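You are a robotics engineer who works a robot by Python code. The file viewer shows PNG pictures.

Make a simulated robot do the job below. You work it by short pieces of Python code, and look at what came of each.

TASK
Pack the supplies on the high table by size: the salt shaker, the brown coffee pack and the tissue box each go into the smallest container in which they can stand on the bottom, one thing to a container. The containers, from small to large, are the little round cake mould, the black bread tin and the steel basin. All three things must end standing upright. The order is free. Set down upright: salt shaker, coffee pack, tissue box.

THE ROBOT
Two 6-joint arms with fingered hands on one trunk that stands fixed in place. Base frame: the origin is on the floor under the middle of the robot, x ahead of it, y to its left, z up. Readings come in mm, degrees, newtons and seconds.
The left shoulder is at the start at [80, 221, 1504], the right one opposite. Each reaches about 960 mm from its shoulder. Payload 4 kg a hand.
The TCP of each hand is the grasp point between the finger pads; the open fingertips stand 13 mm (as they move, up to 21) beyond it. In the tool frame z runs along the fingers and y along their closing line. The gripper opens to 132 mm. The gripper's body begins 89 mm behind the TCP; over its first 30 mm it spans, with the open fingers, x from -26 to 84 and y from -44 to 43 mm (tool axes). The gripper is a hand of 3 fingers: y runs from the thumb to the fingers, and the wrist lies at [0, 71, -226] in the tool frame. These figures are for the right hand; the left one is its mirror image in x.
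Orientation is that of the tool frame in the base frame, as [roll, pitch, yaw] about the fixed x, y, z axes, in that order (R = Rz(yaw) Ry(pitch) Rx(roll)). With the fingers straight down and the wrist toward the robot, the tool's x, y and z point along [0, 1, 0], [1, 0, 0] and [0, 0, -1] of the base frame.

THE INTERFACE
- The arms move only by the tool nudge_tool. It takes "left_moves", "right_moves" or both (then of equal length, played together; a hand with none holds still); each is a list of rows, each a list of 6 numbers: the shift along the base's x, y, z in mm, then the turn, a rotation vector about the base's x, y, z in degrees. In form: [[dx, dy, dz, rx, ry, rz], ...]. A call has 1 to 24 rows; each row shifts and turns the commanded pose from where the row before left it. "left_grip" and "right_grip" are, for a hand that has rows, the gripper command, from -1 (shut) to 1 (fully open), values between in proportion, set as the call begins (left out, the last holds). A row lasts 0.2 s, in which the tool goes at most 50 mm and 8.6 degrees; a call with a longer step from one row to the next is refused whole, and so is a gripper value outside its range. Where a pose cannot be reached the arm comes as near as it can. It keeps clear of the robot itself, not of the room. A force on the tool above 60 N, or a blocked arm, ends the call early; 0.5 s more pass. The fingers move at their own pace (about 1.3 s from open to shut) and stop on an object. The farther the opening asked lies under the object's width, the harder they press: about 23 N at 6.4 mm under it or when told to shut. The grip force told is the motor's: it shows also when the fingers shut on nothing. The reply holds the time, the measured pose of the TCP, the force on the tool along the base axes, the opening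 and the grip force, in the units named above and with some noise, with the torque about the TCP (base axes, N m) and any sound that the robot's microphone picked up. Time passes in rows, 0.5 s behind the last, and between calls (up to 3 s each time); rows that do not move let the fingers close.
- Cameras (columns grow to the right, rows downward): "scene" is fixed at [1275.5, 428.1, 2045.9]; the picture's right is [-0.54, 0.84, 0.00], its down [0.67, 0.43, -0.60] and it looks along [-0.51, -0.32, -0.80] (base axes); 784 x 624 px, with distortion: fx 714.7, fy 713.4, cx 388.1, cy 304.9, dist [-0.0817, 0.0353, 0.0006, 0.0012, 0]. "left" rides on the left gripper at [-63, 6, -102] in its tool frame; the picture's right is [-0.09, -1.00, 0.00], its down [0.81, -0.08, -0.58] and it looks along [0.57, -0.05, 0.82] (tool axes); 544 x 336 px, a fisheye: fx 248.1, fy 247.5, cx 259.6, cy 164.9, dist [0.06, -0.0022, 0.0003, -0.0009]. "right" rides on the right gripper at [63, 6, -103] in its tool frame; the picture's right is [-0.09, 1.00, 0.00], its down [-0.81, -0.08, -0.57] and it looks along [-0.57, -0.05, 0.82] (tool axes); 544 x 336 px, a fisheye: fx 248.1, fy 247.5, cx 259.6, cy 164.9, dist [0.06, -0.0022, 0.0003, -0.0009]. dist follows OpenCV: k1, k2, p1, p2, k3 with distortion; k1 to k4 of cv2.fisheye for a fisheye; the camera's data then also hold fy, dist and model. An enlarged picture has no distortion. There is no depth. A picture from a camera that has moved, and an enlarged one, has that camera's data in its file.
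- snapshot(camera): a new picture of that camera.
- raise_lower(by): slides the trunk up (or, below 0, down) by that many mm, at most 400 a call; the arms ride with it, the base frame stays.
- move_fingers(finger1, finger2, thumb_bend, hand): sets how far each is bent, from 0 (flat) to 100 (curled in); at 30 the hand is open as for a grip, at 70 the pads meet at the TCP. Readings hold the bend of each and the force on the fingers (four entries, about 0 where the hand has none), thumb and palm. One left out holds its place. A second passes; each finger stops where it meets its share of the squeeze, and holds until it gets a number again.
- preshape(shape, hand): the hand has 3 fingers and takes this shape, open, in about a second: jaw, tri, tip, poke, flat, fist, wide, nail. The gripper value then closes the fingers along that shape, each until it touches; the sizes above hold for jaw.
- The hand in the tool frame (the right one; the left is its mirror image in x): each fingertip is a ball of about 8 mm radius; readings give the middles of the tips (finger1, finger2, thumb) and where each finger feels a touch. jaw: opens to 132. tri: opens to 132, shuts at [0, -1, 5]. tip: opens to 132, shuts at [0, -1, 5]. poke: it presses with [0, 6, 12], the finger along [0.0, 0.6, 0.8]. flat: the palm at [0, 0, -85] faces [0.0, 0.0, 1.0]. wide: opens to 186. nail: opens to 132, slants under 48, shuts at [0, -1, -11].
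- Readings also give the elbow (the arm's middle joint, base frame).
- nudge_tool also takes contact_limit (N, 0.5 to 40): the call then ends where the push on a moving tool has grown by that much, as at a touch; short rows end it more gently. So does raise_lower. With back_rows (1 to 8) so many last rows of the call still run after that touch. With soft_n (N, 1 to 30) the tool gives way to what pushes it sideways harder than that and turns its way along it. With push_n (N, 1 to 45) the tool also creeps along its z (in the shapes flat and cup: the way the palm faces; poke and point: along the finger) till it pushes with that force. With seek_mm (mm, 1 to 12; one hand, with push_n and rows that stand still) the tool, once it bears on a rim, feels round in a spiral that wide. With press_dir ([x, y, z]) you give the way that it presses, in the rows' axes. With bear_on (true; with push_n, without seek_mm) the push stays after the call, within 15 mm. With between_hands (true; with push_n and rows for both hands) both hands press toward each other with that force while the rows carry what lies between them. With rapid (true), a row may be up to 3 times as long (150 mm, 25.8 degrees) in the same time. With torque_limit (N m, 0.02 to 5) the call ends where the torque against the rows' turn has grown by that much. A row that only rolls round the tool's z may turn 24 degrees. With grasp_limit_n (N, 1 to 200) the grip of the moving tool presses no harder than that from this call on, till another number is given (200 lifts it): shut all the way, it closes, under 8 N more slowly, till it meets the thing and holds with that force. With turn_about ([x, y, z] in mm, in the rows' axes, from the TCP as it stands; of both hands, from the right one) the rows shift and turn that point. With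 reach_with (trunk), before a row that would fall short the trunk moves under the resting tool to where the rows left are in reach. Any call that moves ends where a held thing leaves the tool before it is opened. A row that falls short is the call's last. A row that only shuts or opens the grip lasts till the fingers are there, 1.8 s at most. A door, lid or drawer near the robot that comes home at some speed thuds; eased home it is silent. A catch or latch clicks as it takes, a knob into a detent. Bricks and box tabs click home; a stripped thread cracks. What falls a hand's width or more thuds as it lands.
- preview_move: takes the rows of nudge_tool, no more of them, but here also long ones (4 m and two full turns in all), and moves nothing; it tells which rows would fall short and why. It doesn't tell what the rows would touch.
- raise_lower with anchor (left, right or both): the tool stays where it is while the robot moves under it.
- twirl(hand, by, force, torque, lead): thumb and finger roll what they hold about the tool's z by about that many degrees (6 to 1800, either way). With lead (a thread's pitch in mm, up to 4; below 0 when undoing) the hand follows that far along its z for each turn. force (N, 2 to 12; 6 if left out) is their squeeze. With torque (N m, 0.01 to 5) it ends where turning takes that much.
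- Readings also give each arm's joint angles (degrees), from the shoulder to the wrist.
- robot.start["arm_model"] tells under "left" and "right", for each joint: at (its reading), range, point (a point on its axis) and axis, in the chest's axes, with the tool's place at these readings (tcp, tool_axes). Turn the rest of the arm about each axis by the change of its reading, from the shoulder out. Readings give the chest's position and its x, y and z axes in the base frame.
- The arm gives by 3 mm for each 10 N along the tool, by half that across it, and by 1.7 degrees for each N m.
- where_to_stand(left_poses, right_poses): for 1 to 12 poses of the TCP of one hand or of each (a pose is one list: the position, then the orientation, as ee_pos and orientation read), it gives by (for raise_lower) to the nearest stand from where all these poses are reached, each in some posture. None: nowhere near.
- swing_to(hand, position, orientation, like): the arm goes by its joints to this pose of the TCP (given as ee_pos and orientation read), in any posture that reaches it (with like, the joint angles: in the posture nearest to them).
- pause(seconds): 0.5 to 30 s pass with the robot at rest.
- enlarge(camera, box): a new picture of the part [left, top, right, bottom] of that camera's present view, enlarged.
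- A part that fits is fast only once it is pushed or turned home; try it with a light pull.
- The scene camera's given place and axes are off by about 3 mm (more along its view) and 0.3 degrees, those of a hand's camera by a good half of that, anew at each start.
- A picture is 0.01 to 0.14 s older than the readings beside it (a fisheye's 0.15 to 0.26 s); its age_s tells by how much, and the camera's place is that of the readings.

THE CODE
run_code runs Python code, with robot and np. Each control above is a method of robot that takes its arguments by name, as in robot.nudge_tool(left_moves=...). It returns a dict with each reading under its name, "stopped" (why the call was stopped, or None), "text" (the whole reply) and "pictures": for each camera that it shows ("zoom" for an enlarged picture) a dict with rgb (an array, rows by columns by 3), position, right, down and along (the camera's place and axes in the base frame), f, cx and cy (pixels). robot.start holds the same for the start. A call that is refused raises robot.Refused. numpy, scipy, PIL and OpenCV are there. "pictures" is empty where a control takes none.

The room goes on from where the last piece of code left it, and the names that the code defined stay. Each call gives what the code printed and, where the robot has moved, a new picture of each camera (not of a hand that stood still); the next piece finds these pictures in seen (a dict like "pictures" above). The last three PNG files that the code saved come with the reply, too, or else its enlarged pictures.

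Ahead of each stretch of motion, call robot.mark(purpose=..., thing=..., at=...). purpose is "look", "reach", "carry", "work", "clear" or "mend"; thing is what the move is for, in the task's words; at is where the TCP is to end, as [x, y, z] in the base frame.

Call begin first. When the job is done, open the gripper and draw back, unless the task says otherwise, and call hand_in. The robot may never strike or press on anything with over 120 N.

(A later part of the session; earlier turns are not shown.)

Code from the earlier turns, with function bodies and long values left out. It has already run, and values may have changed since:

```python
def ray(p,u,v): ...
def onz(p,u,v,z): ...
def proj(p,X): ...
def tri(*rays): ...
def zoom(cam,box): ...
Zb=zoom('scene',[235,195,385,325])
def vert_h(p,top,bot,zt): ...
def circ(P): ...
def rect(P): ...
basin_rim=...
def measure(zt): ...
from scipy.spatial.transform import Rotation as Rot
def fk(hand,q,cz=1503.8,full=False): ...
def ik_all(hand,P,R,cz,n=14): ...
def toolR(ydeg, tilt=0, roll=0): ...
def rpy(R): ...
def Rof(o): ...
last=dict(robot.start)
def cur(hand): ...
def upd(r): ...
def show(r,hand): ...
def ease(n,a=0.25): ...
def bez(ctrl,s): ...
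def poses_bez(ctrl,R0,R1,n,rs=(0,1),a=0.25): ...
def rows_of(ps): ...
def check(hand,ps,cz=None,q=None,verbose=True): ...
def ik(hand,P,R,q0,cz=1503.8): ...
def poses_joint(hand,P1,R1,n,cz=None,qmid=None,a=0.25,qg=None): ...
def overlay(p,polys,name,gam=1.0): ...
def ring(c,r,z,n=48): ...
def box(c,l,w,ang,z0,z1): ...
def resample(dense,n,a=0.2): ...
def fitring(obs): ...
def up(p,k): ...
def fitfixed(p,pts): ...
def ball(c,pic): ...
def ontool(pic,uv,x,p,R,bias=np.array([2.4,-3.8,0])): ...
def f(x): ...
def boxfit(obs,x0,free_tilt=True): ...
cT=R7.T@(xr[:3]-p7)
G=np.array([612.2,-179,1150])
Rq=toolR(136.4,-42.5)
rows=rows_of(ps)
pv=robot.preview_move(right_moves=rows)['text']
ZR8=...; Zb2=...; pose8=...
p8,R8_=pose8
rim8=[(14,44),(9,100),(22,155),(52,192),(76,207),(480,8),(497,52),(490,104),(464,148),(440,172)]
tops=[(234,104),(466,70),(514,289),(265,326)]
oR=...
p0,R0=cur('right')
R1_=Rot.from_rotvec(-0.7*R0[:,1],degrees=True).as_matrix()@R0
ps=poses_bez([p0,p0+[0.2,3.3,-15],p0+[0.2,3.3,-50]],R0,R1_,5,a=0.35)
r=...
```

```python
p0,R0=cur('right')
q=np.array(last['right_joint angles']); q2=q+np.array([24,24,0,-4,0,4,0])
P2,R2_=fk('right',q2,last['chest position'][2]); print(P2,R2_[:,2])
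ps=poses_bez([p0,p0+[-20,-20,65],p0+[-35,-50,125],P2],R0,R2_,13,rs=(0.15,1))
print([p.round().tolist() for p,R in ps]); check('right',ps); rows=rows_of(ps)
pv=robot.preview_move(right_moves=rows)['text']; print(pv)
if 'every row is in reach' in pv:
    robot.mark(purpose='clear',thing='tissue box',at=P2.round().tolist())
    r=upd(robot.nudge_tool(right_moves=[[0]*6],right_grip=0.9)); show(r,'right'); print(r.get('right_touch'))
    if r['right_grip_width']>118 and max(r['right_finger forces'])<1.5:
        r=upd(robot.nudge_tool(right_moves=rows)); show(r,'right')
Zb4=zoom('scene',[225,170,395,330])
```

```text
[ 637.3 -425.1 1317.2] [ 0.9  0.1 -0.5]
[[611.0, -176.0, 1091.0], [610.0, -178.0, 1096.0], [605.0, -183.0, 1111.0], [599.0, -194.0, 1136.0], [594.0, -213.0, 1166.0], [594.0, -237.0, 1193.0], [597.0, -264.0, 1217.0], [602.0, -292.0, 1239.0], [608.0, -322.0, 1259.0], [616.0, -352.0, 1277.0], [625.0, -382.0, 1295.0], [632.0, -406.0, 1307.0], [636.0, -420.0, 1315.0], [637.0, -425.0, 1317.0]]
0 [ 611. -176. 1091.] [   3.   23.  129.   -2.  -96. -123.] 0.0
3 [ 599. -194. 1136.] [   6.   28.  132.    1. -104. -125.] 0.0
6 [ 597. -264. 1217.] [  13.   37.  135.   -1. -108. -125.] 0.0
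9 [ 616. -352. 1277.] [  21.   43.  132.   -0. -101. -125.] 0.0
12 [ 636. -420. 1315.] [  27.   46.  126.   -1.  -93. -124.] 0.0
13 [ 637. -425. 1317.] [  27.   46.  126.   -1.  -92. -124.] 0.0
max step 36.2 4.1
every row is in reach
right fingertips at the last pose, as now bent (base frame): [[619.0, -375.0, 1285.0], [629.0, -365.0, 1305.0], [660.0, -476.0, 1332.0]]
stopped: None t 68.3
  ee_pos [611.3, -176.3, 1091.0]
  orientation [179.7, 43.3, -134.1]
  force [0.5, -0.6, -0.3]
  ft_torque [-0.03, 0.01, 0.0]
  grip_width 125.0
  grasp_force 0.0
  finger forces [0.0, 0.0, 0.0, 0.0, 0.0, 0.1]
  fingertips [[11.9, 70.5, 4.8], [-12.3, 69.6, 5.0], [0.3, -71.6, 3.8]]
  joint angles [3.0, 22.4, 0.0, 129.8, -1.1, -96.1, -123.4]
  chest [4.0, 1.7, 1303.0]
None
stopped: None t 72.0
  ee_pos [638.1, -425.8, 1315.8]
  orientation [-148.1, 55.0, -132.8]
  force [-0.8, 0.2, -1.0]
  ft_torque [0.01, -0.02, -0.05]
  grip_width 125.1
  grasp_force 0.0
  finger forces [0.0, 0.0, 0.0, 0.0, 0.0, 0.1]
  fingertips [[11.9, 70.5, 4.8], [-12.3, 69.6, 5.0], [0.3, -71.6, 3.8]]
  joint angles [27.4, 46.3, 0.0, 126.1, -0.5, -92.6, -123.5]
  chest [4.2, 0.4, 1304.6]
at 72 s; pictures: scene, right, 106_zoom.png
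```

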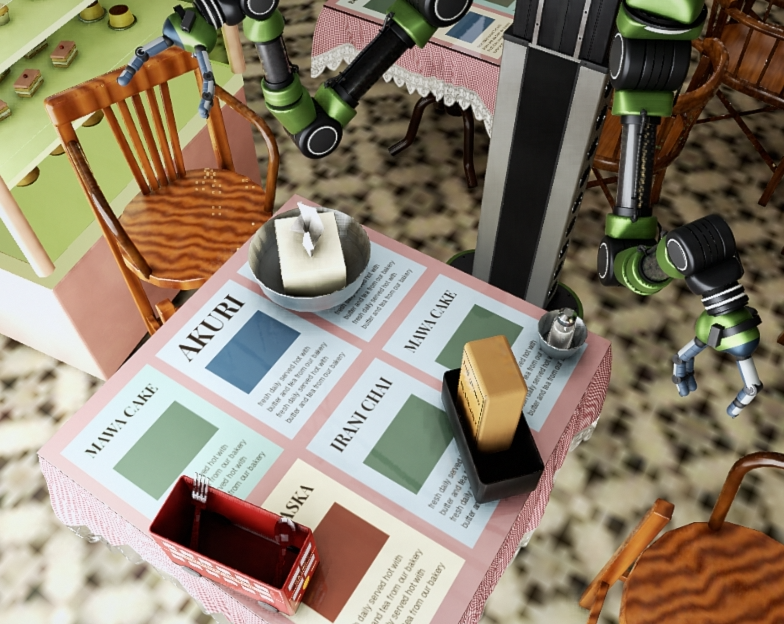

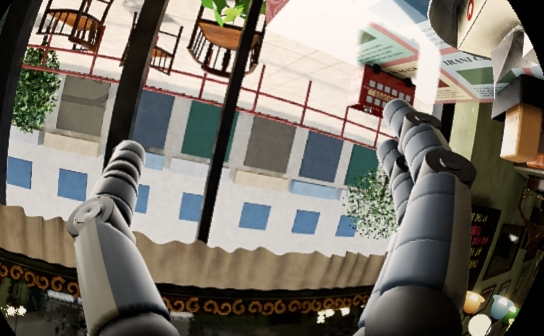

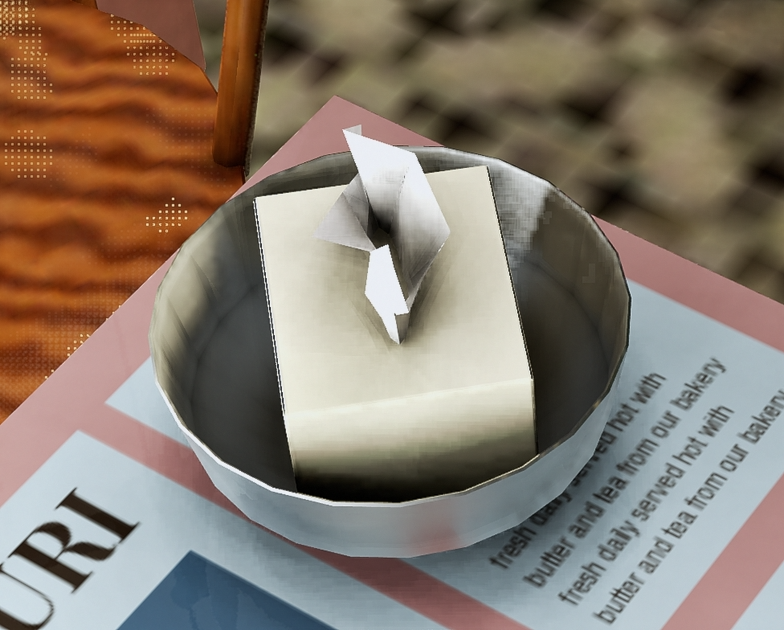

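```python
oS=[(Zb4,k,uv) for k,uv in [((-1,-1,1),(254,198)),((-1,1,1),(487,166)),((1,1,1),(533,377)),((1,-1,1),(284,414))]]
print(rect([onz(Zb4,*uv,1106) for _,_,uv in oS]))
A=onz(Zb4,284,414,1106); B=onz(Zb4,533,377,1106)
print('plumb edges',proj(Zb4,[A-[0,0,45],B-[0,0,42]]),'seen',(296,490),(538,452))
Zf=zoom('scene',[420,285,620,510]); Zg=zoom('scene',[130,370,380,620])
print(rect([onz(Zf,*uv,1196) for uv in [(0,0),(1,0),(1,1),(0,1)]])[0] if False else '')
Zw=zoom('scene',[225,170,395,330])
print('basin picture change',np.abs(Zw['rgb'].astype(float)-Zb4['rgb']).mean().round(2))
```

```text
(array([ 632.5, -148.3, 1106. ]), [109.4, 132.4, 110.1, 132.7], [133.4, 44.0, -46.4, -136.3])
plumb edges [[295.9 477.8]
 [537.4 437. ]] seen (296, 490) (538, 452)

basin picture change 0.8
at 72 s; pictures: 108_zoom.png, 109_zoom.png, 110_zoom.png
```

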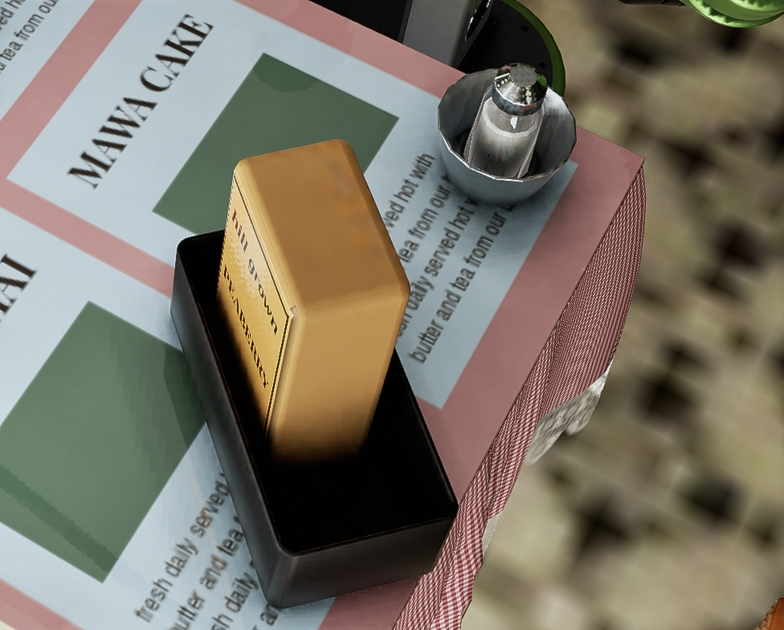

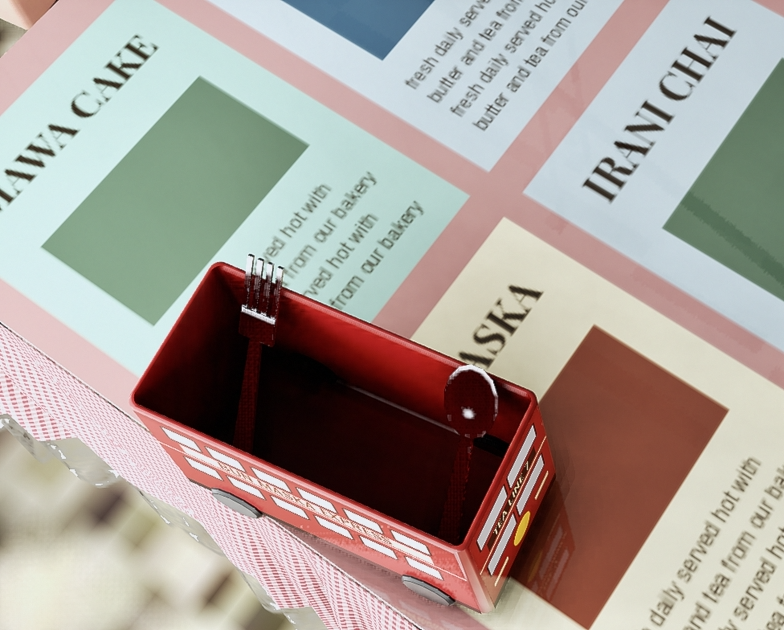

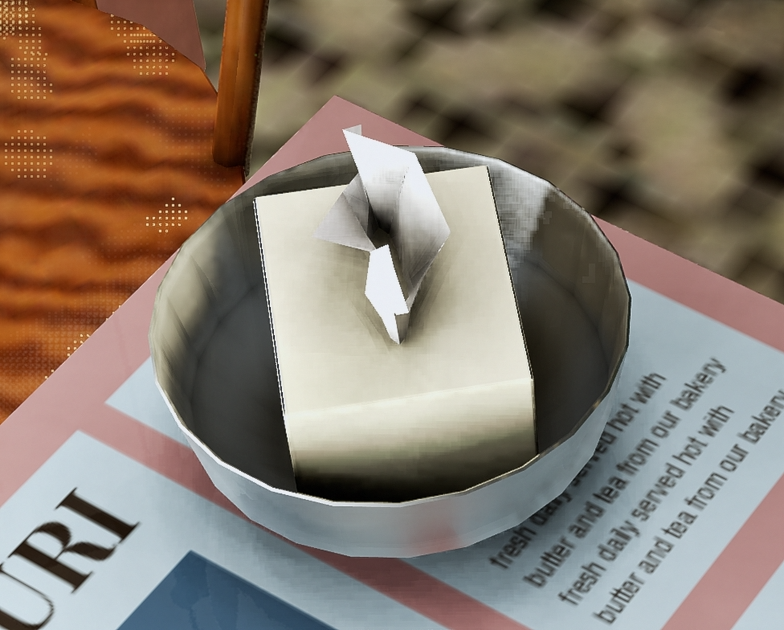

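Request:
hand_in()

```text
Handed in.
```

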